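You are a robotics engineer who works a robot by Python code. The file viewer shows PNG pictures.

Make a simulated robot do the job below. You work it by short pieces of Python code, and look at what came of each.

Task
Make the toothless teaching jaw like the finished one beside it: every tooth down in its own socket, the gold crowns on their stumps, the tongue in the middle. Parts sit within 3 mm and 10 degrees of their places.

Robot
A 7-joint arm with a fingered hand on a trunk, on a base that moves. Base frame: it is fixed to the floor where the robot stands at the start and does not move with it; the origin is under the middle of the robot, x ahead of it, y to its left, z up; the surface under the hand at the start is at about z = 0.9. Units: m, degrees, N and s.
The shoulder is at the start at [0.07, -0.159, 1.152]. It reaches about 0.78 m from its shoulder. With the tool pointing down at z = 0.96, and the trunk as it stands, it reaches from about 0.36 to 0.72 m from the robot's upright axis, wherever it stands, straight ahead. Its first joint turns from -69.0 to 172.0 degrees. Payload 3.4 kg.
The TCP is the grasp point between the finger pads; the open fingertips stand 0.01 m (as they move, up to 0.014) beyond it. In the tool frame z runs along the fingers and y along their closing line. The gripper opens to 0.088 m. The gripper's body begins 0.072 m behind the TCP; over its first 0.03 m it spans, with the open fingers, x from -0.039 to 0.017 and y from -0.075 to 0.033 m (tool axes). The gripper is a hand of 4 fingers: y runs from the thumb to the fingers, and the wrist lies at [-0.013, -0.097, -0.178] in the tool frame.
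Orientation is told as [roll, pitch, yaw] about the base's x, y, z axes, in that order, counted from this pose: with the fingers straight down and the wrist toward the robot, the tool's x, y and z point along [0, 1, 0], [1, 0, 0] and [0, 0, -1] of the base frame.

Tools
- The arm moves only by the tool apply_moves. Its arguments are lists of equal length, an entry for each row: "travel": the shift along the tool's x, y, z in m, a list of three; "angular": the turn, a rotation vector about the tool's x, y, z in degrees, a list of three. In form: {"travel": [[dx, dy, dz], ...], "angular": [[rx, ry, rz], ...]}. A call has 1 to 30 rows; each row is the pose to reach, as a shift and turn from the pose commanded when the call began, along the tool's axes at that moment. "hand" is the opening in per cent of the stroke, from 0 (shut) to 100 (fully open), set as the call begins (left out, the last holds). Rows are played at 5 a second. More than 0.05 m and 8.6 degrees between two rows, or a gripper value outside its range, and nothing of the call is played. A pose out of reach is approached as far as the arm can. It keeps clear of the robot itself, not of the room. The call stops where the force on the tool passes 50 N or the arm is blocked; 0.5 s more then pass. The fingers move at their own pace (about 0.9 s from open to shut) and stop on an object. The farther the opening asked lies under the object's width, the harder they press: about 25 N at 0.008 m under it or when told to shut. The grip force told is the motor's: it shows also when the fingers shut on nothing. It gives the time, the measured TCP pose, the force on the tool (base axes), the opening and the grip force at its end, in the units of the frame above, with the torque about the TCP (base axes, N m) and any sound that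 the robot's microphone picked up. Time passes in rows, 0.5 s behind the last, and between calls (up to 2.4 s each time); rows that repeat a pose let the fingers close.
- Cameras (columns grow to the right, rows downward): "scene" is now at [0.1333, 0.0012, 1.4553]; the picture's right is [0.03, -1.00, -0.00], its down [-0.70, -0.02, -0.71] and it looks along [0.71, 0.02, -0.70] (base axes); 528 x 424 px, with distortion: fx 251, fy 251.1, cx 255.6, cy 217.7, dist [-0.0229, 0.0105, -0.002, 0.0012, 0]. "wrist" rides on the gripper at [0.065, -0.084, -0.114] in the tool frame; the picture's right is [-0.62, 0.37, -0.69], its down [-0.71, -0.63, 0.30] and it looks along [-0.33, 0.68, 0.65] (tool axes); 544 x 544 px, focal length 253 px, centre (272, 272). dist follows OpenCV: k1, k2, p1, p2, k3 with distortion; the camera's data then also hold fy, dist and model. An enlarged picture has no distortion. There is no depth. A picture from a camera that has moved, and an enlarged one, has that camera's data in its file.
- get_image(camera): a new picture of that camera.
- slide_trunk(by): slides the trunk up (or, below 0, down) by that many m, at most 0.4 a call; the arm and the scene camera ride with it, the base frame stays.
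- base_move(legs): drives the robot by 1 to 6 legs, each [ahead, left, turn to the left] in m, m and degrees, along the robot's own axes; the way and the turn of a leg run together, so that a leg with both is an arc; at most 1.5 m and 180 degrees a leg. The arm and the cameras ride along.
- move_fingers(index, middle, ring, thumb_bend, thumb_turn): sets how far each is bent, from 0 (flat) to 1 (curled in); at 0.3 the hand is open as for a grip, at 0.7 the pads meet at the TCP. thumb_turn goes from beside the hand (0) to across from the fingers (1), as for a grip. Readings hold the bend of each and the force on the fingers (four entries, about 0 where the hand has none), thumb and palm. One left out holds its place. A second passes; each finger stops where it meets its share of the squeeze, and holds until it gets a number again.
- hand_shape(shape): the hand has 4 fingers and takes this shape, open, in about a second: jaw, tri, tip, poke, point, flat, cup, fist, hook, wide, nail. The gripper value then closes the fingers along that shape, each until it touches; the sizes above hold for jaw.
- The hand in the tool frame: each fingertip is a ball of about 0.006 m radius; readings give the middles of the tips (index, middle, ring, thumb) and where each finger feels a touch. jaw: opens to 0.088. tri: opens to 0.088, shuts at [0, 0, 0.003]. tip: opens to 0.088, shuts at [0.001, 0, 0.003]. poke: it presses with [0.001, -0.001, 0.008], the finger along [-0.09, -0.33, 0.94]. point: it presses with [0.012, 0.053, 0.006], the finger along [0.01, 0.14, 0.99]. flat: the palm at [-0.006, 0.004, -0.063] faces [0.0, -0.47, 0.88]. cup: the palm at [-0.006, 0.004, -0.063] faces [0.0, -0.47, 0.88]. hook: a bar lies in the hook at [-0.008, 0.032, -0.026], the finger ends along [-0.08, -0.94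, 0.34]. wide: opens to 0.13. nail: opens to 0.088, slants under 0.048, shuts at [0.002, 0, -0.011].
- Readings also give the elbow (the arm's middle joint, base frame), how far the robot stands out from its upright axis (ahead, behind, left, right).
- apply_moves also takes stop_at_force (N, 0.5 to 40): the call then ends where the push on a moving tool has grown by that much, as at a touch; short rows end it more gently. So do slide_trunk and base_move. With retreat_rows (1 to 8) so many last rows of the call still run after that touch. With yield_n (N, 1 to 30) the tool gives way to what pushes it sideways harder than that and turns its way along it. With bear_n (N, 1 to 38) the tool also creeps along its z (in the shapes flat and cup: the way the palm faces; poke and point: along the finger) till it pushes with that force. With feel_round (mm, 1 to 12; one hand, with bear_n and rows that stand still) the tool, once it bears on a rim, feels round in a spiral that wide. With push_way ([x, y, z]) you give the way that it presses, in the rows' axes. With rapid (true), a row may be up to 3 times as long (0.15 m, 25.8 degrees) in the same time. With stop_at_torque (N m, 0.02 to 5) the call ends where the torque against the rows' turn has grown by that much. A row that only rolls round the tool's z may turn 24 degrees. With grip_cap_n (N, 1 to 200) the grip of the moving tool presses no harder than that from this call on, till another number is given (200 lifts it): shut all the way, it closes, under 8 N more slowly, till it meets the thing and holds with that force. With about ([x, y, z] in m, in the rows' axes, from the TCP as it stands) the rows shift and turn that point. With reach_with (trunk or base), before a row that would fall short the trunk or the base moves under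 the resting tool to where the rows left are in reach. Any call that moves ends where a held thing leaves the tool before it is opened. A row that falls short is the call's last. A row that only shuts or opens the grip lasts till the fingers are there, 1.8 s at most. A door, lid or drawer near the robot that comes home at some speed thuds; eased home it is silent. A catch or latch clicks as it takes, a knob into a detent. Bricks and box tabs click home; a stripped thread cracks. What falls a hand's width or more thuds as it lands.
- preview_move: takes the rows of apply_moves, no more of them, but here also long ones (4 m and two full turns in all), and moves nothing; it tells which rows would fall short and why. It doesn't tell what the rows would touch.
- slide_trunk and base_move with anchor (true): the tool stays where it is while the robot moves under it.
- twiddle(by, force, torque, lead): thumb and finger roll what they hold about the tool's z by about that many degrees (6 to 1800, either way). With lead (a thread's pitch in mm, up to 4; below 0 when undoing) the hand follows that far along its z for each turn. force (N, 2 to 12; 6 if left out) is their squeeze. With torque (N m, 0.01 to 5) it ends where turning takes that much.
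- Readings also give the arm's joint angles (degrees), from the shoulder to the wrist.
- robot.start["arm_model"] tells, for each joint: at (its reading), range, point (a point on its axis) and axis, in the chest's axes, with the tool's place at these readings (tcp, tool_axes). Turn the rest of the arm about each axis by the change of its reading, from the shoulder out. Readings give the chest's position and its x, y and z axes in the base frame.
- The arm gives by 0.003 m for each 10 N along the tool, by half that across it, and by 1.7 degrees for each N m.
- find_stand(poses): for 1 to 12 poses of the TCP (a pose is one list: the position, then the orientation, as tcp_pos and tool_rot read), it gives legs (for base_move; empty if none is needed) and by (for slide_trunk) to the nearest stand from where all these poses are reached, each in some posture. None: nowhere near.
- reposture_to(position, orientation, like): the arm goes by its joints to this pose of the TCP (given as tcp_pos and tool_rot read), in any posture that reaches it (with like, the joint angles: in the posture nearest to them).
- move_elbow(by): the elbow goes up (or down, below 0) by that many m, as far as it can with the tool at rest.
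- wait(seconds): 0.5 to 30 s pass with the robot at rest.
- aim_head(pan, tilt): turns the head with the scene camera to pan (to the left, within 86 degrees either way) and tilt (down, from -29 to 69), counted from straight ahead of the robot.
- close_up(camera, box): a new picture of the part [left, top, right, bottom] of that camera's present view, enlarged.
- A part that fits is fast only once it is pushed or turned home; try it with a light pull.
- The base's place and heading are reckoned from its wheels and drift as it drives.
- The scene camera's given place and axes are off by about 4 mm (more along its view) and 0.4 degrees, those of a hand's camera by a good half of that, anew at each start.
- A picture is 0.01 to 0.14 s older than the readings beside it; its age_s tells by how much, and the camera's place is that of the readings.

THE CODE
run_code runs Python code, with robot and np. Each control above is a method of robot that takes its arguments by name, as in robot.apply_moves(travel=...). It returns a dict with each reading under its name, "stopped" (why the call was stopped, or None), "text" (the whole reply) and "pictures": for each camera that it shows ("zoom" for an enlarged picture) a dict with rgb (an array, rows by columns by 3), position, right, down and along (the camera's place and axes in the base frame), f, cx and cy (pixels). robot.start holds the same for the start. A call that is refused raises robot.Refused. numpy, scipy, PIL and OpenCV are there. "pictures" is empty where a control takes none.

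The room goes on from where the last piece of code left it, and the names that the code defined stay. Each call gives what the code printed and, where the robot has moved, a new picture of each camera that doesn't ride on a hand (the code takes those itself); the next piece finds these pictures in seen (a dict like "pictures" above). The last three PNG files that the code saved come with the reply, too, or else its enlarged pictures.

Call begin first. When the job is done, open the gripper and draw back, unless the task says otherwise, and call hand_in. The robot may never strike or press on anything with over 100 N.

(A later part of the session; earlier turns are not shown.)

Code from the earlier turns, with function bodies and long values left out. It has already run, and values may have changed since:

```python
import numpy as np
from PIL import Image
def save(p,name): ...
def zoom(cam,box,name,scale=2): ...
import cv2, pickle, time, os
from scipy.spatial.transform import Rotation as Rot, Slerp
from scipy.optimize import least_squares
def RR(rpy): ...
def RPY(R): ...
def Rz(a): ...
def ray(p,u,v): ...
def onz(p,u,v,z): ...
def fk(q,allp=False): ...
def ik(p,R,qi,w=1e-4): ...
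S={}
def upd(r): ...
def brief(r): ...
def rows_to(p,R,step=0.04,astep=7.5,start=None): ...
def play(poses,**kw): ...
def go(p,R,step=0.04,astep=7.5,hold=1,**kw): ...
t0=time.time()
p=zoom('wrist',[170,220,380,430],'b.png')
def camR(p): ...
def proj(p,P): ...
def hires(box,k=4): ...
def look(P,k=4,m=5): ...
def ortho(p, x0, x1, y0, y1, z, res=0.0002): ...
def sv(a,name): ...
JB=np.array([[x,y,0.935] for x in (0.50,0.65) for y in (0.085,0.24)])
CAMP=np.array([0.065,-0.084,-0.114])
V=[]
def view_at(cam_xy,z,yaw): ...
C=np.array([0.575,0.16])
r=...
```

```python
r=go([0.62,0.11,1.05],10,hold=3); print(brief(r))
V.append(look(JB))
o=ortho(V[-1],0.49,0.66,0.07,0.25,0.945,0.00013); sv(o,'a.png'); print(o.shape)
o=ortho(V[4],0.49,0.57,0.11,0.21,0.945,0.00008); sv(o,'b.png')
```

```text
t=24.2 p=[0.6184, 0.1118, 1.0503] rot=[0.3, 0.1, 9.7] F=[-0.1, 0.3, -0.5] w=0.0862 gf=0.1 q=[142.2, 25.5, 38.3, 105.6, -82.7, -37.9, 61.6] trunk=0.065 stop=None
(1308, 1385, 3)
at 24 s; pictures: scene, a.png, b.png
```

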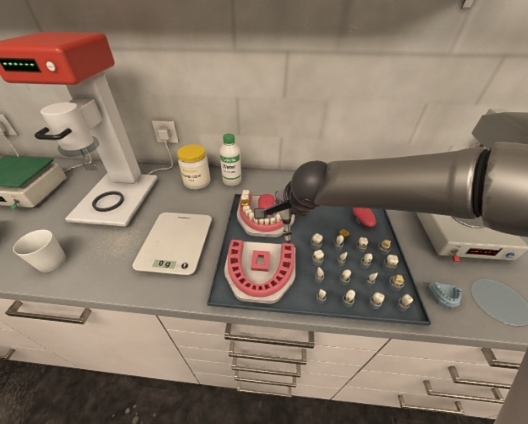

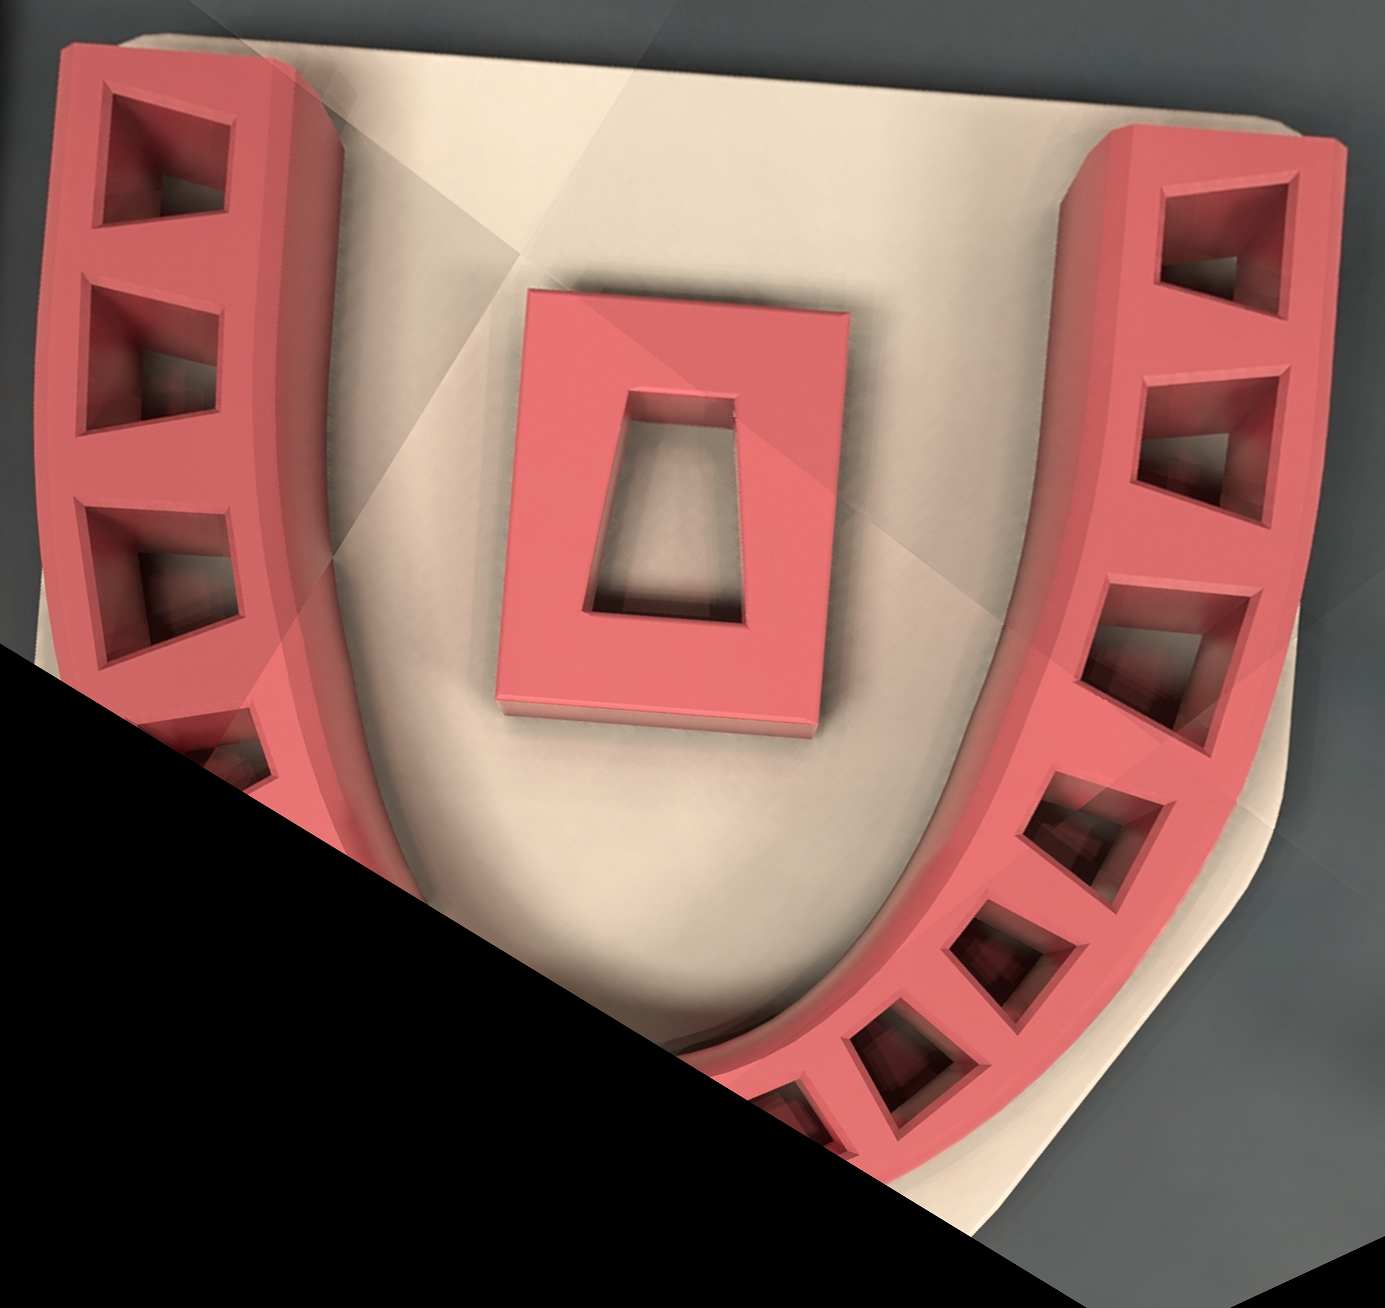

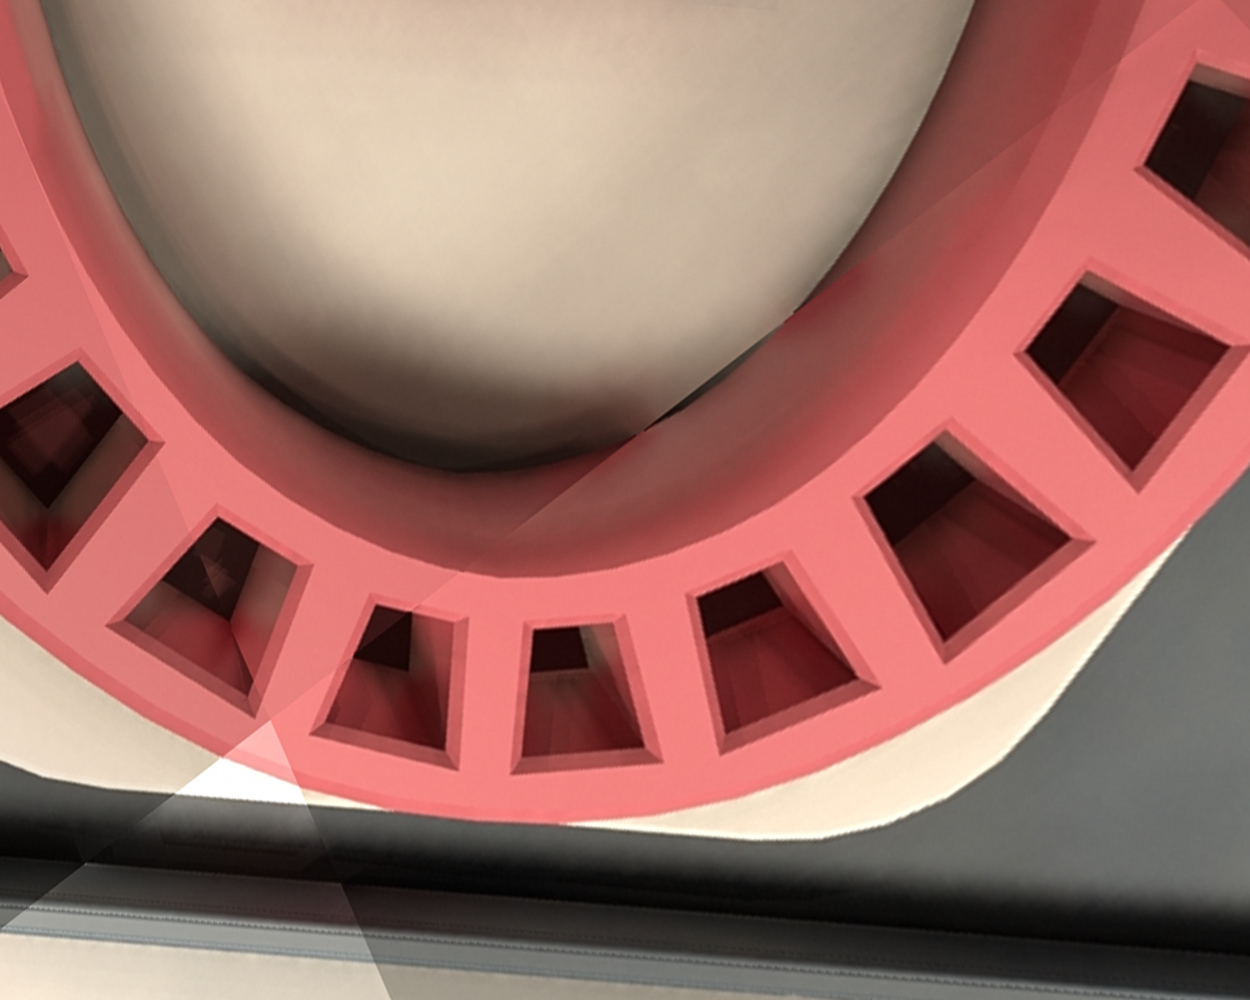

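```python
o=ortho(V[0],0.48,0.66,0.07,0.25,0.945,0.00015); sv(o,'a.png'); print(o.shape)
```

```text
(1200, 1200, 3)
at 24 s; pictures: a.png
```

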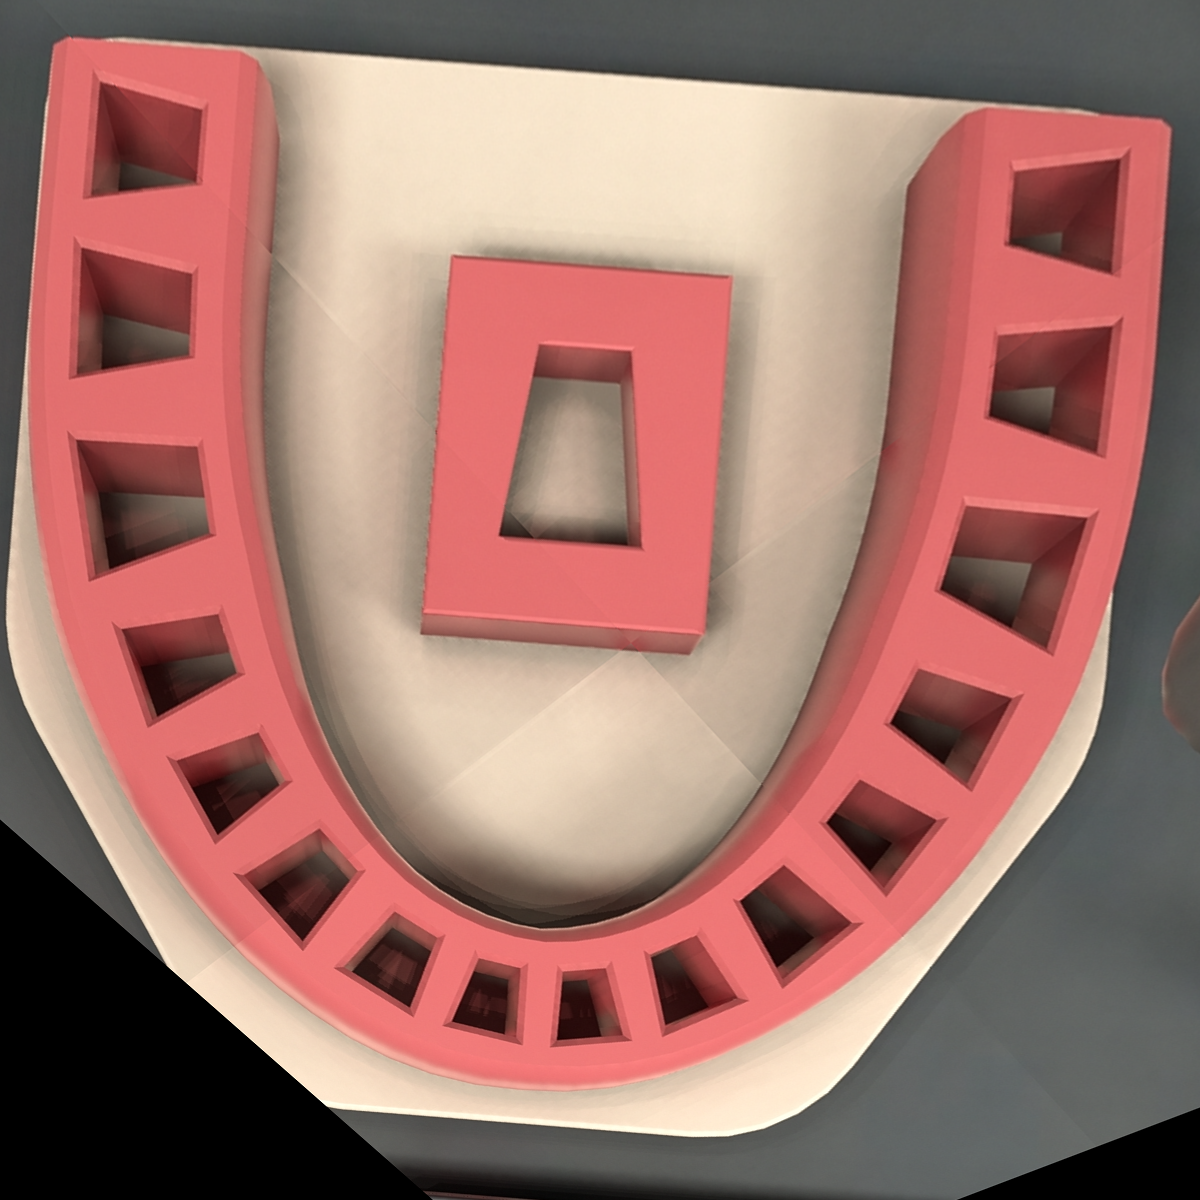

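```python
from scipy.ndimage import map_coordinates, gaussian_filter1d
CL={8:[(93,70),(208,106),(201,187),(84,198)],7:[(76,238),(198,269),(194,358),(69,378)],6:[(68,432),(203,442),(216,534),(90,580)],5:[(113,624),(222,607),(244,673),(149,726)],4:[(168,758),(261,727),(292,783),(219,843)],3:[(234,876),(320,822),(364,873),(304,949)],2:[(335,968),(395,906),(444,937),(414,1015)],1:[(443,1025),(478,957),(528,964),(521,1044)]}
CR={1:[(631,1041),(610,967),(558,968),(550,1047)],2:[(747,999),(699,929),(645,953),(663,1037)],3:[(863,924),(785,861),(734,903),(783,986)],4:[(947,819),(860,773),(820,823),(886,894)],5:[(1023,696),(919,661),(884,724),(972,790)],6:[(1098,508),(963,496),(935,587),(1048,654)],7:[(1124,317),(994,328),(983,419),(1103,458)],8:[(1132,148),(1010,163),(1005,245),(1117,275)]}
obs=np.array([[[0.66-v*0.00015,0.25-u*0.00015] for u,v in D[k]] for D in (CL,CR) for k in range(1,9)])
def rims(M,inset=0.0):
    # M 8x6: u,v,angle(deg, of the inward direction on the left side),L,W1,W2 -> 16x4x2 in jaw frame
    a=np.radians(M[:,2]); d=np.c_[np.cos(a),np.sin(a)]; n=np.c_[-np.sin(a),np.cos(a)]
    L,W1,W2=M[:,3],M[:,4],M[:,5]; s=(W1-W2)/2/L; k=np.sqrt(1+s*s)
    l=L/2-inset; w1=W1/2-inset*(k+s); w2=W2/2-inset*(k-s)
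    c=M[:,:2]
    Q=np.stack([c-d*l[:,None]+n*w1[:,None],c+d*l[:,None]+n*w2[:,None],c+d*l[:,None]-n*w2[:,None],c-d*l[:,None]-n*w1[:,None]],1)
    return np.concatenate([Q,Q*[1,-1]],0)
def toW(Q,J,dz=0):
    c,s=np.cos(np.radians(J[3])),np.sin(np.radians(J[3]))
    return np.stack([J[0]+c*Q[...,0]-s*Q[...,1],J[1]+s*Q[...,0]+c*Q[...,1],np.full(Q.shape[:-1],J[2]+dz)],-1)
M0=np.zeros((8,6)); 
for k in range(8):
    q=obs[k]-[0.51,0.17]; d=(q[1]+q[2]-q[0]-q[3])/2
    M0[k]=[*q.mean(0),np.degrees(np.arctan2(d[1],d[0])),np.linalg.norm(d),np.linalg.norm(q[0]-q[3]),np.linalg.norm(q[1]-q[2])]
def f(x): return np.r_[(toW(rims(x[3:].reshape(8,6)),[x[0],x[1],0,x[2]])[...,:2]-obs).ravel()*1000, x[3]*1000]
s=least_squares(f,np.r_[0.51,0.17,-4,M0.ravel()],x_scale='jac'); print(s.x[:3],np.std(s.fun)); M=s.x[3:].reshape(8,6); print(M)
JW=np.array([s.x[0],s.x[1],0.945,s.x[2]]); CH=np.array([0.001,0.001])
def model3(M,J,CH): return toW(rims(M),J),toW(rims(M,CH[0]),J,-CH[1])
def pj(pos,Rc,p,P):
    X=(P-pos)@Rc
    return np.stack([X[...,0]/X[...,2]*p['f']+p['cx'],X[...,1]/X[...,2]*p['f']+p['cy']],-1)
def gradmag(p):
    if 'g' not in p:
        im=np.log(np.asarray(p['rgb']).astype(np.float32)+20); im=cv2.GaussianBlur(im,(0,0),1.0)
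        p['g']=(cv2.Sobel(im,cv2.CV_32F,1,0)/8,cv2.Sobel(im,cv2.CV_32F,0,1)/8)
    return p['g']
def samp(a,uv):
    sh=uv.shape[:-1]; m=(uv.reshape(-1,2)-0.5).astype(np.float32); n=len(m); pad=(-n)%1000
    m=np.r_[m,np.zeros((pad,2),np.float32)].reshape(-1,1000,2)
    o=cv2.remap(a,m[...,0],m[...,1],cv2.INTER_LINEAR,borderValue=0); 
    return o.reshape(-1,*a.shape[2:])[:n].reshape(*sh,*a.shape[2:])
def edgepts(Q,ts):
    A=Q; B=np.roll(Q,-1,1); return A[:,:,None]+(B-A)[:,:,None]*ts[:,None]
def score(p,pos,Rc,O,I,ts=np.linspace(.2,.8,5)):
    gx,gy=gradmag(p); tot=0
    for Q in (O,I):
        uv=pj(pos,Rc,p,edgepts(Q,ts)); d=uv[:,:,-1]-uv[:,:,0]; n=np.stack([-d[...,1],d[...,0]],-1); n/=np.linalg.norm(n,axis=-1,keepdims=True)
        g=(samp(gx,uv)*n[:,:,None,0,None]+samp(gy,uv)*n[:,:,None,1,None]).mean(2)
        tot+=np.sqrt(np.linalg.norm(g,axis=-1)).sum()
    return tot
def coarse(p,pos,Rc,O,I,rng=0.006,st=0.0005,zs=(-.006,-.003,0,.003,.006)):
    c=O.reshape(-1,3).mean(0); w=(c-pos); w/=-w[2]
    best=(-1,None)
    for dz in zs:
        for dx in np.arange(-rng,rng+1e-9,st):
            for dy in np.arange(-rng,rng+1e-9,st):
                d=np.array([dx,dy,0])-w*dz; sc=score(p,pos+d,Rc,O,I)
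                if sc>best[0]: best=(sc,d)
    return best
O,I=model3(M,JW,CH)
t0=time.time()
for v in V:
    sc,d=coarse(v,v['position'],camR(v),O,I,rng=0.005); v['pos']=v['position']+d; v['Rc']=camR(v); print(sc,d)
print(time.time()-t0)
```

```text
[ 0.5097  0.1689 -4.4372] 0.19667595736952162
[[ -0.       0.0071  -9.1941   0.0115   0.0121   0.0077]
 [  0.0051   0.0219 -27.8522   0.0125   0.0138   0.0088]
 [  0.0154   0.0365 -43.8075   0.0146   0.0152   0.01  ]
 [  0.03     0.0484 -56.2421   0.0143   0.0147   0.0096]
 [  0.0473   0.0577 -66.4262   0.0162   0.0161   0.0106]
 [  0.0711   0.0652 -76.9407   0.0196   0.0228   0.0141]
 [  0.0987   0.069  -87.7444   0.0187   0.0212   0.0136]
 [  0.1245   0.0691 -90.3281   0.0175   0.0192   0.0123]]
46.48499898214699 [-0. -0.  0.]
35.87404543205941 [ 0.0005 -0.0005  0.    ]
28.003491038164125 [-0.002  -0.0015  0.    ]
32.05087969628585 [-0.0035 -0.0025  0.    ]
38.01662484317088 [-0.005  -0.0015  0.    ]
28.731737765114104 [-0.0005  0.002   0.    ]
32.81672534360402 [-0.001  0.004  0.   ]
38.56885444222758 [-0.0035  0.005   0.    ]
26.439326581347004 [-0.     -0.0005  0.    ]
9.125298738479614
at 24 s; pictures: none, as the robot has not moved
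```

```python
def measure(p,pos,Rc,O,I,win=0.0004):
    gx,gy=gradmag(p); H,W=gx.shape[:2]; out=[]
    for (t0_,t1_) in ((.15,.5),(.5,.85)):
        ts=np.linspace(t0_,t1_,12)
        uo=pj(pos,Rc,p,edgepts(O,ts)); ui=pj(pos,Rc,p,edgepts(I,ts))
        for k in range(len(O)):
            ppm=p['f']/np.linalg.norm(O[k].mean(0)-pos)
            for e in range(4):
                a=uo[k,e]; b=ui[k,e]
                if min(a.min(),b.min())<12 or max(a[:,0].max(),b[:,0].max())>W-12 or max(a[:,1].max(),b[:,1].max())>H-12: continue
                d=a[-1]-a[0]; n=np.array([-d[1],d[0]]); n/=np.linalg.norm(n)
                cen=pj(pos,Rc,p,O[k].mean(0))
                if (cen-a[0])@n<0:n=-n
                sep=(b.mean(0)-a.mean(0))@n
                if sep<3.2: continue
                for which,u in ((0,a),(1,b)):
                    w=win*ppm; lo=-w if which==0 else -min(w,sep*.5); hi=min(w,sep*.5) if which==0 else w
                    ss=np.arange(lo,hi+.01,0.25)
                    uv=u[None]+ss[:,None,None]*n
                    g=np.linalg.norm((samp(gx,uv)*n[0]+samp(gy,uv)*n[1]).mean(1),axis=-1)
                    i=g.argmax()
                    if i==0 or i==len(ss)-1 or g[i]<0.008: continue
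                    off=ss[i]+0.25*0.5*(g[i-1]-g[i+1])/(g[i-1]-2*g[i]+g[i+1])
                    out.append([k,e,which,*(u.mean(0)+off*n),g[i]])
    return np.array(out)
def resid(p,pos,Rc,O,I,m):
    k=m[:,0].astype(int); e=m[:,1].astype(int); w=m[:,2].astype(int); Q=np.stack([O,I])
    A=pj(pos,Rc,p,Q[w,k,e]); B=pj(pos,Rc,p,Q[w,k,(e+1)%4]); d=B-A; d/=np.linalg.norm(d,axis=1)[:,None]
    x=m[:,3:5]-A; return x[:,0]*d[:,1]-x[:,1]*d[:,0]
def rv(x): return Rot.from_rotvec(x).as_matrix()
def given(v,HE):  # corrected camera pose from the given one; HE in camera axes
    Rc=camR(v); return v['position']+Rc@HE[:3], Rc@rv(HE[3:])
def pnp(p,pos,Rc,O,I,wins=(0.0007,0.0005,0.0004),sp=0.002,sa=0.3):
    pos0,R0_=pos.copy(),Rc.copy(); x=np.zeros(6)
    for win in wins:
        m=measure(p,pos0+x[:3],rv(x[3:])@R0_,O,I,win)
        s=least_squares(lambda x:np.r_[resid(p,pos0+x[:3],rv(x[3:])@R0_,O,I,m)/0.5,x[:3]/sp,x[3:]/np.radians(sa)],x,loss='soft_l1',x_scale=1e-3); x=s.x
    return pos0+x[:3],rv(x[3:])@R0_,m,np.median(np.abs(s.fun[:-6]))*.5
for v in V:
    v['pos'],v['Rc'],v['m'],e=pnp(v,v['pos'],v['Rc'],O,I); print(len(v['m']),round(e,2),v['pos']-v['position'])
HE=np.zeros(6)
def BA(V,M,JW,CH,HE):
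    x0=np.r_[M.ravel(),JW,CH,HE,np.concatenate([np.r_[v['pos'],0,0,0] for v in V])]
    def f(x):
        M_=x[:48].reshape(8,6); O,I=model3(M_,x[48:52],x[52:54]); he=x[54:60]; out=[[x[0]*1e5],he[:3]/0.004,he[3:]/np.radians(.4)]
        for i,v in enumerate(V):
            y=x[60+6*i:66+6*i]; Rc=rv(y[3:])@v['Rc']; r_=resid(v,y[:3],Rc,O,I,v['m'])/0.5
            out.append(r_/(1+(r_/1.5)**2)**.25)
            gp,gR=given(v,he); out+= [(y[:3]-gp)/0.0004, Rot.from_matrix(Rc@gR.T).as_rotvec()/np.radians(0.08)]
        return np.concatenate(out)
    s=least_squares(f,x0,x_scale='jac',max_nfev=15); x=s.x
    for i,v in enumerate(V):
        y=x[60+6*i:66+6*i]; v['pos']=y[:3]; v['Rc']=rv(y[3:])@v['Rc']
    sd=np.sqrt(np.diag(np.linalg.inv(s.jac.T@s.jac)))
    return x[:48].reshape(8,6),x[48:52],x[52:54],x[54:60],sd
for it in range(3):
    M,JW,CH,HE,sd=BA(V,M,JW,CH,HE); O,I=model3(M,JW,CH)
    print(JW,CH,HE[:3],np.degrees(HE[3:]),sd[48:60])
    for v in V: v['m']=measure(v,v['pos'],v['Rc'],O,I)
print(M)
for v in V:
    gp,gR=given(v,HE); print(len(v['m']),np.median(np.abs(resid(v,v['pos'],v['Rc'],O,I,v['m']))).round(2),(v['pos']-gp)*1000,np.degrees(Rot.from_matrix(v['Rc']@gR.T).as_rotvec()))
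```

```text
140 0.45 [-0.0006 -0.0012 -0.0009]
109 0.45 [ 0.     -0.0007 -0.0003]
89 0.44 [-0.0004 -0.0006 -0.0001]
87 0.42 [-0.0022 -0.0046  0.0001]
115 0.37 [-0.0056 -0.0012 -0.0008]
98 0.48 [-0.0026  0.0008 -0.0016]
93 0.47 [-0.0001  0.0007 -0.0012]
99 0.35 [-0.0038  0.0028 -0.001 ]
99 0.39 [-0.0015 -0.0009 -0.0009]
[ 0.5127  0.1683  0.9428 -4.4224] [0.001  0.0011] [0.0013 0.0002 0.0014] [0.3317 0.1692 0.1077] [0.0004 0.0004 0.0042 0.3201 0.     0.     0.0028 0.0013 0.0026 0.0039 0.0019 0.0037]
[ 0.5128  0.1686  0.9428 -4.4628] [0.001 0.001] [ 0.0017 -0.      0.0017] [0.2894 0.0574 0.1401] [0.0004 0.0004 0.0042 0.3181 0.     0.     0.0028 0.0013 0.0026 0.0038 0.0018 0.0036]
[ 0.5129  0.1687  0.9432 -4.44  ] [0.001 0.001] [ 0.0018 -0.0002  0.0019] [0.2898 0.0245 0.1256] [0.0004 0.0004 0.0042 0.3173 0.     0.     0.0028 0.0013 0.0026 0.0038 0.0018 0.0036]
[[ -0.       0.0073  -9.0917   0.0117   0.0125   0.0085]
 [  0.0052   0.0222 -27.2138   0.0129   0.0143   0.0094]
 [  0.0158   0.037  -43.6003   0.015    0.016    0.0105]
 [  0.0305   0.0489 -56.4333   0.0151   0.0155   0.0101]
 [  0.0479   0.0583 -66.722    0.0167   0.0171   0.0111]
 [  0.0722   0.0661 -77.2151   0.0202   0.0226   0.0143]
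 [  0.1      0.0697 -87.5476   0.0191   0.0219   0.0141]
 [  0.1265   0.0699 -90.0387   0.018    0.0193   0.0122]]
181 0.08 [-0.2592  0.0103  0.4458] [ 0.1578 -0.0256  0.0006]
143 0.08 [ 0.7178 -0.304   0.0864] [ 0.0767  0.0078 -0.0446]
108 0.35 [0.3114 0.4875 0.0833] [0.1826 0.16   0.0153]
125 0.08 [-0.1447 -0.0154 -0.7729] [0.0925 0.1123 0.0203]
156 0.13 [0.019  0.4616 0.3549] [ 0.2151  0.0275 -0.0195]
129 0.08 [-0.3087 -0.0936 -0.3437] [ 0.1364 -0.0811 -0.0563]
122 0.1 [0.2216 0.0089 0.099 ] [ 0.1215 -0.1479  0.0583]
127 0.13 [-0.7282  0.1789 -0.1056] [ 0.2393 -0.1438  0.0475]
126 0.07 [ 0.185  -0.7198  0.1544] [ 0.0356 -0.0243 -0.0201]
at 24 s; pictures: none, as the robot has not moved
```

```python
# camera in tool frame (given), averaged
RCT=Rot.from_matrix([RR(v['r']['tool_rot']).T@camR(v) for v in V]).mean().as_matrix()
PCT=np.mean([RR(v['r']['tool_rot']).T@(v['position']-v['r']['tcp_pos']) for v in V],0); print(RCT.T,PCT)
def aim(P,R,d,uv=(150,250)):
    w=np.array([(uv[0]-272)/252.6,(uv[1]-272)/252.6,1]); w/=np.linalg.norm(w)
    return np.array(P)-R@(PCT+RCT@w*d)
JC=np.array([0.575,0.165,0.943])
JB=np.array([[x,y,0.943] for x in (0.50,0.65) for y in (0.085,0.245)])
plan=[]
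for rpy,d in [([0,25,0],0.24),([25,0,0],0.24),([-25,0,0],0.24),([0,-25,0],0.27),([0,25,50],0.24),([0,-20,-40],0.27)]:
    R=RR(rpy); P=aim(JC,R,d); q,e=ik(P-np.array(S['r']['chest position']),R,np.array(S['r']['joint angles']))
    print(rpy,P,P+R@PCT,P+R@np.array([-0.013,-0.097,-0.178]),q.round(),round(e,4)); plan.append((P,R))
```

```text
[[-0.6201  0.3687 -0.6925]
 [-0.7146 -0.6297  0.3047]
 [-0.3237  0.6838  0.654 ]] [ 0.0644 -0.0842 -0.1142]
[0, 25, 0] [0.5812 0.0924 1.0427] [0.5531 0.1568 1.1819] [0.5685 0.0794 1.2451] [134.  26.  45.  93. -59. -63.  48.] 0.0
[25, 0, 0] [0.5385 0.0599 0.9966] [0.4542 0.07   1.1274] [ 0.4415 -0.0271  1.1525] [ 132.   67.   44.  130. -112.  -39.   82.] 0.0
[-25, 0, 0] [0.5385 0.1385 1.058 ] [0.4542 0.2451 1.1343] [0.4415 0.202  1.2248] [136.  16.  59. 114. -94. -80.  81.] 0.0
[0, -25, 0] [0.4779 0.0914 1.029 ] [0.3533 0.1558 1.0969] [0.3148 0.0784 1.1493] [ 128.   41.   59.  144. -132.  -82.  110.] 0.0411
[0, 25, 50] [0.6346 0.1231 1.0427] [0.5672 0.143  1.1819] [0.6364 0.105  1.2451] [121.  17.  54.  69. -50. -68. -12.] 0.0
[0, -20, -40] [0.4594 0.166  1.0371] [0.4102 0.2913 1.1156] [0.3346 0.2537 1.1712] [142.  -1.  62. 126. -86. -92. 150.] 0.0
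at 24 s; pictures: none, as the robot has not moved
```

```python
def coarse2(v,pos,Rc,rng=0.0025,st=0.0005):
    sc,d=coarse(v,pos,Rc,O,I,rng=rng,st=st,zs=(-.003,-.0015,0,.0015,.003)); return pos+d
for rpy,d in [([0,25,0],0.24),([-25,0,0],0.24),([0,25,50],0.24),([25,10,0],0.27),([0,-15,-30],0.26)]:
    R=RR(rpy); P=aim(JC,R,d)
    r=go(P,R,hold=4); print(P,brief(r))
    v=look(JB); V.append(v)
    gp,gR=given(v,HE); pos=coarse2(v,gp,gR,0.004)
    v['pos'],v['Rc'],v['m'],e=pnp(v,pos,gR,O,I); print(len(v['m']),round(e,2),v['pos']-gp)
v=V[2]; gp,gR=given(v,HE); v['pos'],v['Rc'],v['m'],e=pnp(v,coarse2(v,gp,gR),gR,O,I); print(len(v['m']),round(e,2),v['pos']-gp)
def toW(Q,J,dz=0):
    Rj=Rz(J[3]) if len(J)==4 else Rot.from_euler('xyz',[J[4],J[5],J[3]],degrees=True).as_matrix()
    X=np.concatenate([Q,np.full(Q.shape[:-1]+(1,),dz)],-1)
    return X@Rj.T+np.array(J[:3])
def BA(V,M,JW,CH,HE):
    x0=np.r_[M.ravel(),JW,CH,HE,np.concatenate([np.r_[v['pos'],0,0,0] for v in V])]
    def f(x):
        M_=x[:48].reshape(8,6); O,I=model3(M_,x[48:54],x[54:56]); he=x[56:62]; out=[[x[0]*1e5],he[:3]/0.004,he[3:]/np.radians(.4)]
        for i,v in enumerate(V):
            y=x[62+6*i:68+6*i]; Rc=rv(y[3:])@v['Rc']; r_=resid(v,y[:3],Rc,O,I,v['m'])/0.3
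            out.append(r_/(1+(r_/1.5)**2)**.35)
            gp,gR=given(v,he); out+= [(y[:3]-gp)/0.0004, Rot.from_matrix(Rc@gR.T).as_rotvec()/np.radians(0.08)]
        return np.concatenate(out)
    s=least_squares(f,x0,x_scale='jac',max_nfev=15); x=s.x
    for i,v in enumerate(V):
        y=x[62+6*i:68+6*i]; v['pos']=y[:3]; v['Rc']=rv(y[3:])@v['Rc']
    sd=np.sqrt(np.diag(np.linalg.inv(s.jac.T@s.jac)))
    return x[:48].reshape(8,6),x[48:54],x[54:56],x[56:62],sd
JW=np.r_[JW[:4],0,0]
for it in range(3):
    M,JW,CH,HE,sd=BA(V,M,JW,CH,HE); O,I=model3(M,JW,CH)
    print(JW,CH,HE[:3],np.degrees(HE[3:]),sd[48:62])
    for v in V: v['m']=measure(v,v['pos'],v['Rc'],O,I)
print(M)
for v in V:
    gp,gR=given(v,HE); print(len(v['m']),np.median(np.abs(resid(v,v['pos'],v['Rc'],O,I,v['m']))).round(2),(v['pos']-gp)*1000,np.degrees(Rot.from_matrix(v['Rc']@gR.T).as_rotvec()))
```

```text
[0.5812 0.0924 1.0427] t=25.9 p=[0.5795, 0.0951, 1.0442] rot=[0.3, 24.9, 0.3] F=[0.2, 0.1, -0.7] w=0.0862 gf=0.0 q=[135.3, 25.2, 44.1, 93.3, -57.6, -62.1, 47.2] trunk=0.065 stop=None
201 0.09 [-0.0001 -0.0007  0.0001]
[0.5385 0.1385 1.058 ] t=27.8 p=[0.5358, 0.1406, 1.0588] rot=[-24.8, -0.1, 0.0] F=[0.6, 0.4, 0.5] w=0.0862 gf=0.1 q=[153.5, 2.1, 42.7, 113.9, -78.3, -59.2, 79.8] trunk=0.065 stop=None
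171 0.1 [-0.0006  0.0008  0.0007]
[0.6346 0.1231 1.0427] t=30.3 p=[0.6339, 0.1241, 1.0426] rot=[0.2, 24.8, 49.8] F=[-0.6, 0.0, 0.3] w=0.0862 gf=0.0 q=[120.0, 17.9, 56.3, 68.9, -52.3, -69.0, -10.9] trunk=0.065 stop=None
198 0.11 [ 0.0009  0.0007 -0.0006]
[0.5375 0.048  1.0275] t=33.1 p=[0.5362, 0.0507, 1.028] rot=[25.3, 10.0, 0.0] F=[-0.1, -0.1, -0.4] w=0.0862 gf=0.1 q=[149.8, 55.6, 29.6, 123.0, -77.6, -36.0, 63.5] trunk=0.065 stop=None
143 0.07 [ 0.0002 -0.0013 -0.0008]
[0.4747 0.1383 1.0375] t=35.9 p=[0.4721, 0.1427, 1.0376] rot=[0.1, -14.9, -30.1] F=[-0.2, -0.4, -0.5] w=0.0862 gf=0.1 q=[156.3, 2.2, 50.5, 133.1, -87.8, -68.6, 140.8] trunk=0.065 stop=None
159 0.13 [-0.001   0.0008  0.0007]
115 0.12 [ 0.0002 -0.0001 -0.0004]
[ 0.5132  0.1678  0.9457 -4.4994 -0.3478 -0.0043] [0.001 0.001] [ 0.0026 -0.0011  0.0018] [0.0795 0.0613 0.0222] [0.0002 0.0002 0.0005 0.0734 0.031  0.0372 0.     0.     0.0005 0.0002 0.0006 0.001  0.0007 0.001 ]
[ 0.5131  0.1678  0.9457 -4.4963 -0.3471 -0.0041] [0.001 0.001] [ 0.0026 -0.0011  0.0018] [0.082  0.0616 0.0186] [0.0002 0.0002 0.0005 0.0734 0.0308 0.0368 0.     0.     0.0005 0.0002 0.0006 0.0009 0.0007 0.001 ]
[ 0.5131  0.1678  0.9456 -4.4948 -0.3471 -0.003 ] [0.001 0.001] [ 0.0026 -0.0011  0.0018] [0.0827 0.0604 0.0175] [0.0002 0.0002 0.0005 0.0734 0.0308 0.0367 0.     0.     0.0005 0.0002 0.0006 0.0009 0.0007 0.001 ]
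[[ -0.       0.0073  -9.1036   0.0115   0.0124   0.0085]
 [  0.0053   0.022  -27.2207   0.0132   0.0142   0.0092]
 [  0.0159   0.0366 -43.6636   0.0153   0.0159   0.0103]
 [  0.0303   0.0486 -56.451    0.0149   0.0154   0.01  ]
 [  0.0476   0.0578 -66.7055   0.0166   0.0169   0.011 ]
 [  0.0717   0.0655 -77.2277   0.0201   0.0224   0.0141]
 [  0.0992   0.0691 -87.5238   0.0189   0.0217   0.014 ]
 [  0.1254   0.0693 -90.0466   0.0178   0.019    0.0121]]
196 0.06 [0.0411 0.1434 0.0197] [ 0.0191 -0.0169  0.0249]
153 0.06 [ 0.7806 -0.2267  0.2164] [-0.0519  0.0136 -0.0065]
128 0.08 [ 0.3137  0.3629 -0.4672] [ 0.0423 -0.0134 -0.1134]
139 0.07 [-0.0813 -0.2021 -0.6549] [-0.0415  0.0151 -0.0133]
166 0.07 [0.0029 0.3096 0.4787] [ 0.0025 -0.0969 -0.0509]
140 0.07 [-0.3957 -0.2539 -0.1999] [ 0.0755 -0.013  -0.0203]
127 0.05 [ 0.1082 -0.0094  0.2503] [-0.0085 -0.0062  0.0729]
130 0.06 [-0.7771 -0.0321  0.0378] [0.0868 0.048  0.0621]
133 0.07 [ 0.0703 -0.7875  0.0217] [-0.0495 -0.0048  0.0219]
214 0.08 [-0.576  -0.3003  0.2602] [-0.0648  0.0304  0.0021]
187 0.06 [-0.2515  0.0481  0.5219] [ 0.0322  0.0143 -0.0519]
217 0.08 [ 0.6204  0.1362 -0.4597] [-0.0769 -0.0094  0.0451]
157 0.06 [ 0.178   0.2082 -0.2792] [-0.0674  0.0082  0.0522]
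159 0.07 [0.0615 0.6975 0.2675] [ 0.041  -0.0228  0.0544]
at 36 s; pictures: scene, 128_zoom.png, 129_zoom.png, 130_zoom.png
```

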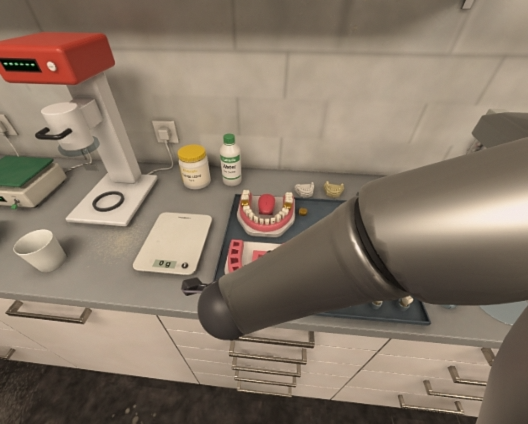

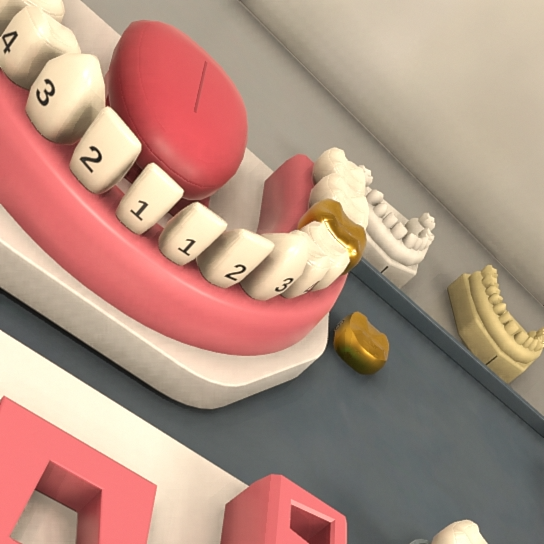

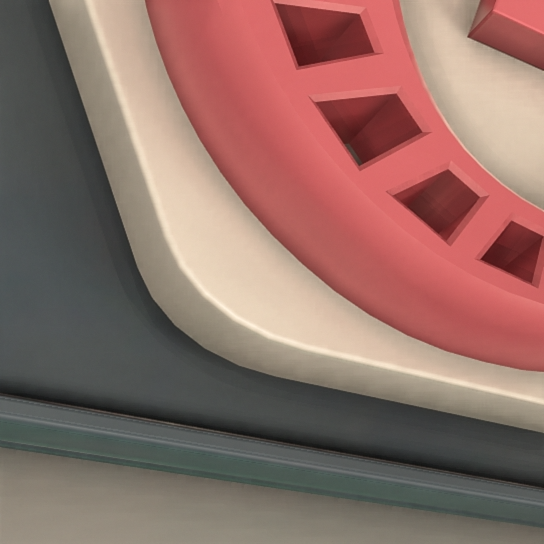

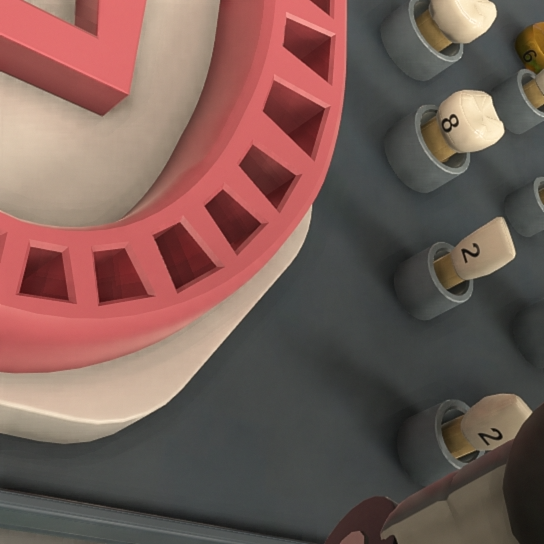

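```python
def hires(box,k=4):
    n=544/k; n=int(round(n)); s=544/n
    l,t,rr,b=box; l=int(max(0,np.floor(l))); t=int(max(0,np.floor(t))); rr=min(544,rr); b=min(544,b)
    nx=int(np.ceil((rr-l)/n)); ny=int(np.ceil((b-t)/n))
    l=max(0,min(l-int((nx*n-(rr-l))//2),544-nx*n)); t=max(0,min(t-int((ny*n-(b-t))//2),544-ny*n))
    full=np.asarray(robot.get_image(camera='wrist')['pictures']['wrist']['rgb']).astype(np.float32)
    rows=[];p0=None
    for j in range(ny):
        row=[]
        for i in range(nx):
            p=robot.close_up(camera='wrist',box=[l+i*n,t+j*n,l+(i+1)*n,t+(j+1)*n])['pictures']['zoom']
            if p0 is None:p0=dict(p)
            a=np.asarray(p['rgb']).astype(np.float32)
            if nx*ny>1:
                ref=full[t+j*n:t+(j+1)*n,l+i*n:l+(i+1)*n]; a=np.clip(a*(ref.mean((0,1))/a.mean((0,1)))*0.95,0,255)
            row.append(a)
        rows.append(np.concatenate(row,1))
    p0['rgb']=np.concatenate(rows,0).astype(np.uint8); p0['r']={k:v for k,v in S['r'].items() if k not in('pictures','text')}; p0['cp']=S['cp'].copy(); p0['cR']=S['cR'].copy()
    p0['pos'],p0['Rc']=given(p0,HE)
    return p0
def P2(v,P): return pj(v['pos'],v['Rc'],v,np.asarray(P,float))
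def ortho(p,x0,x1,y0,y1,z,res=0.0002):
    h=int(round((x1-x0)/res)); w=int(round((y1-y0)/res))
    X=x1-(np.arange(h)+.5)*res; Y=y1-(np.arange(w)+.5)*res
    G=np.stack(np.broadcast_arrays(X[:,None],Y[None,:],z),-1)
    uv=(P2(p,G)-0.5).astype(np.float32)
    return cv2.remap(np.asarray(p['rgb']),uv[...,0],uv[...,1],cv2.INTER_CUBIC)
TB=np.array([[x,y,z] for x in (0.47,0.67) for y in (-0.19,0.035) for z in (0.91,0.96)])
TC=np.array([0.57,-0.08,0.94])
r=go([0.52,0.05,1.08],0)
T=[]
for rpy,d in [([0,25,0],0.26),([0,25,-50],0.26),([0,25,50],0.26),([0,0,0],0.26)]:
    R=RR(rpy); P=aim(TC,R,d,(150,270))
    q,e=ik(P-np.array(S['r']['chest position']),R,np.array(S['r']['joint angles'])); print(P,q.round(),e)
    if e>0.002: continue
    r=go(P,R,hold=4); print(brief(r))
    T.append(look(TB))
sv(ortho(T[0],0.46,0.68,-0.20,0.05,0.95,0.0002),'a.png')
sv(ortho(T[-1],0.46,0.68,-0.20,0.05,0.95,0.0002),'b.png')
```

```text
[ 0.5873 -0.14    1.0606] [131.  57.  51.  83. -73. -79.  19.] 1.0743589797329843e-05
t=39.8 p=[0.5856, -0.1402, 1.059] rot=[0.3, 25.0, 0.2] F=[-0.2, -0.1, 0.5] w=0.0862 gf=0.0 q=[139.6, 53.4, 37.7, 84.3, -65.5, -73.0, 17.1] trunk=0.065 stop=None
[ 0.5351 -0.1318  1.0606] [144.  65.  44. 102. -81. -88.  78.] 3.3237526071837046e-05
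t=42.0 p=[0.5333, -0.1304, 1.0593] rot=[0.3, 25.1, -50.1] F=[-0.5, 0.3, -0.7] w=0.0862 gf=0.1 q=[156.1, 57.0, 25.3, 102.3, -72.7, -78.6, 76.4] trunk=0.065 stop=None
[ 0.6271 -0.1054  1.0606] [127.  41.  45.  67. -51. -76. -38.] 9.170343172215933e-07
t=46.4 p=[0.6264, -0.1044, 1.0609] rot=[0.2, 25.0, 50.1] F=[-0.2, 0.2, 0.3] w=0.0862 gf=0.1 q=[124.9, 44.1, 51.5, 68.6, -55.9, -78.0, -35.3] trunk=0.065 stop=None
[ 0.5347 -0.14    1.0566] [ 115.   89.   81.  120. -101.  -72.   33.] 2.395426938730507e-06
t=49.4 p=[0.5308, -0.1378, 1.0587] rot=[0.0, -0.3, 0.1] F=[0.6, -1.7, 0.1] w=0.0862 gf=0.0 q=[156.2, 89.0, 39.6, 120.5, -100.9, -71.4, 33.0] trunk=0.065 stop=None
at 49 s; pictures: scene, a.png, b.png
```

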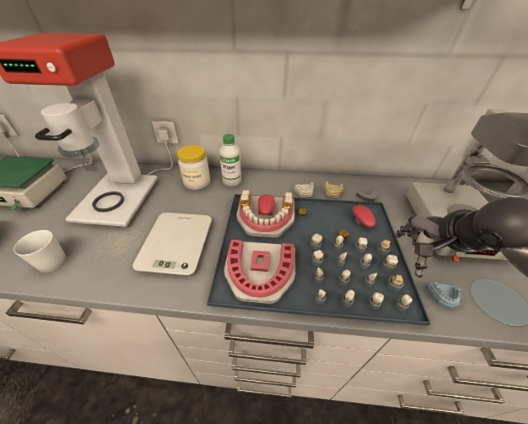

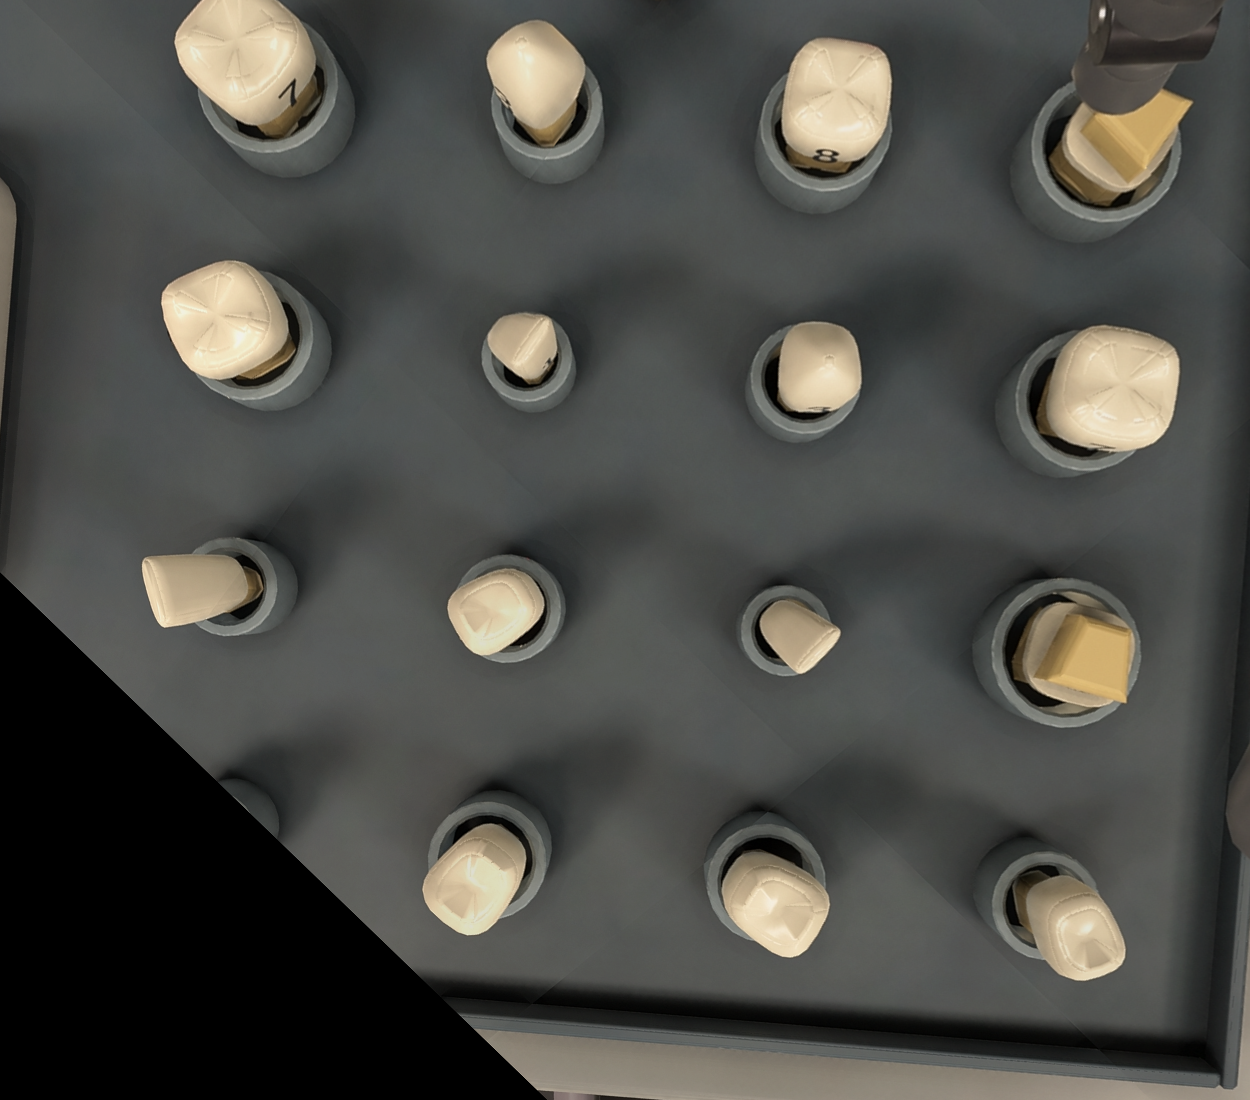

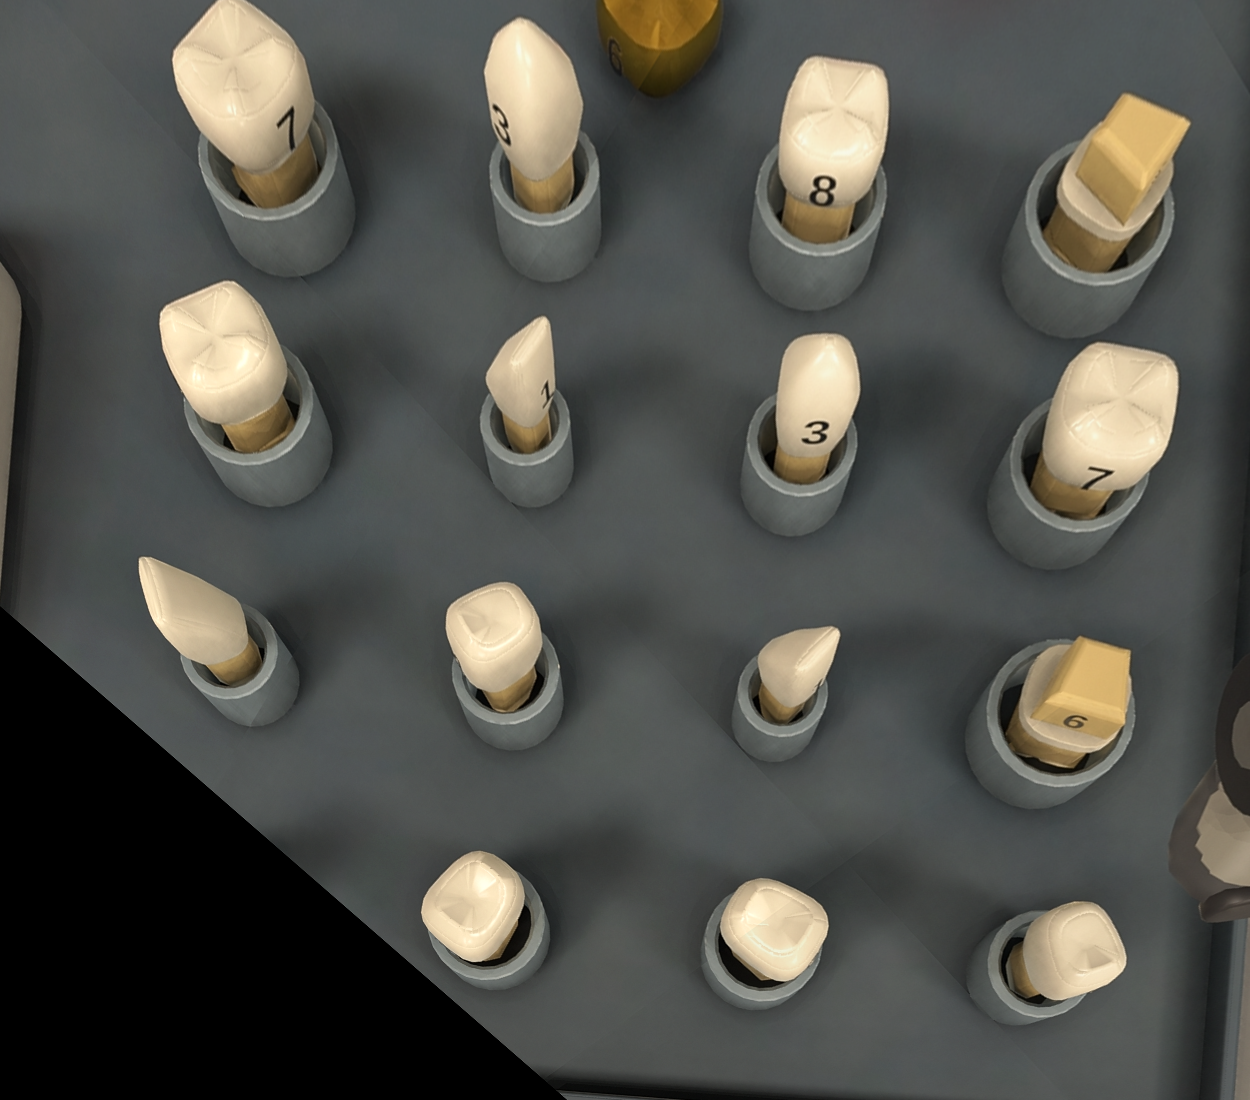

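```python
def vis(v,P):
    return P2(v,P)
for P,rpy in [([0.52,-0.02,1.03],[0,0,0]),([0.47,0.03,1.02],[0,0,-45]),([0.52,0.10,1.02],[0,0,-90]),([0.60,0.08,1.02],[0,0,-110])]:
    R=RR(rpy); P=np.array(P)
    q,e=ik(P-np.array(S['r']['chest position']),R,np.array(S['r']['joint angles'])); print(P,q.round(),e)
    if e>0.002: continue
    r=go(P,R,hold=4); print(brief(r))
    T.append(look(TB,k=4))
for i,n in zip((-1,-2,-3),'abc'):
    im=Image.fromarray(T[i]['rgb']); im.thumbnail((1300,1300)); im.save(n+'.png')
```

```text
[ 0.52 -0.02  1.03] [ 128.   74.   61.  133. -109.  -70.   62.] 2.4762412866335444e-05
t=51.1 p=[0.5188, -0.0195, 1.0319] rot=[0.0, -0.3, 0.1] F=[0.1, -1.0, -0.6] w=0.0862 gf=0.0 q=[144.4, 70.5, 43.7, 133.4, -107.5, -64.5, 64.5] trunk=0.065 stop=None
[0.47 0.03 1.02] [140.  41.  50. 137. -96. -86. 130.] 9.97371031604631e-06
t=53.4 p=[0.4688, 0.0334, 1.0196] rot=[0.1, -0.1, -45.1] F=[0.2, 0.0, 0.0] w=0.0862 gf=0.1 q=[139.2, 41.6, 52.1, 137.6, -95.7, -88.0, 130.8] trunk=0.065 stop=None
[0.52 0.1  1.02] [142.   1.  38. 101. -53. -83. 150.] 4.20712067083362e-06
t=55.9 p=[0.5194, 0.1024, 1.0199] rot=[0.1, 0.1, -90.0] F=[0.4, 0.4, 0.6] w=0.0862 gf=0.1 q=[131.4, 11.2, 51.4, 100.8, -64.8, -95.0, 157.8] trunk=0.065 stop=None
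[0.6  0.08 1.02] [128.  -6.  27.  69. -42. -93. 146.] 5.053812618861287e-06
t=57.5 p=[0.5988, 0.0834, 1.0201] rot=[-0.1, 0.1, -109.9] F=[0.6, 0.2, -0.2] w=0.0862 gf=0.1 q=[125.2, 0.2, 37.2, 69.2, -51.4, -98.3, 150.6] trunk=0.065 stop=None
at 57 s; pictures: scene, a.png, b.png, c.png
```

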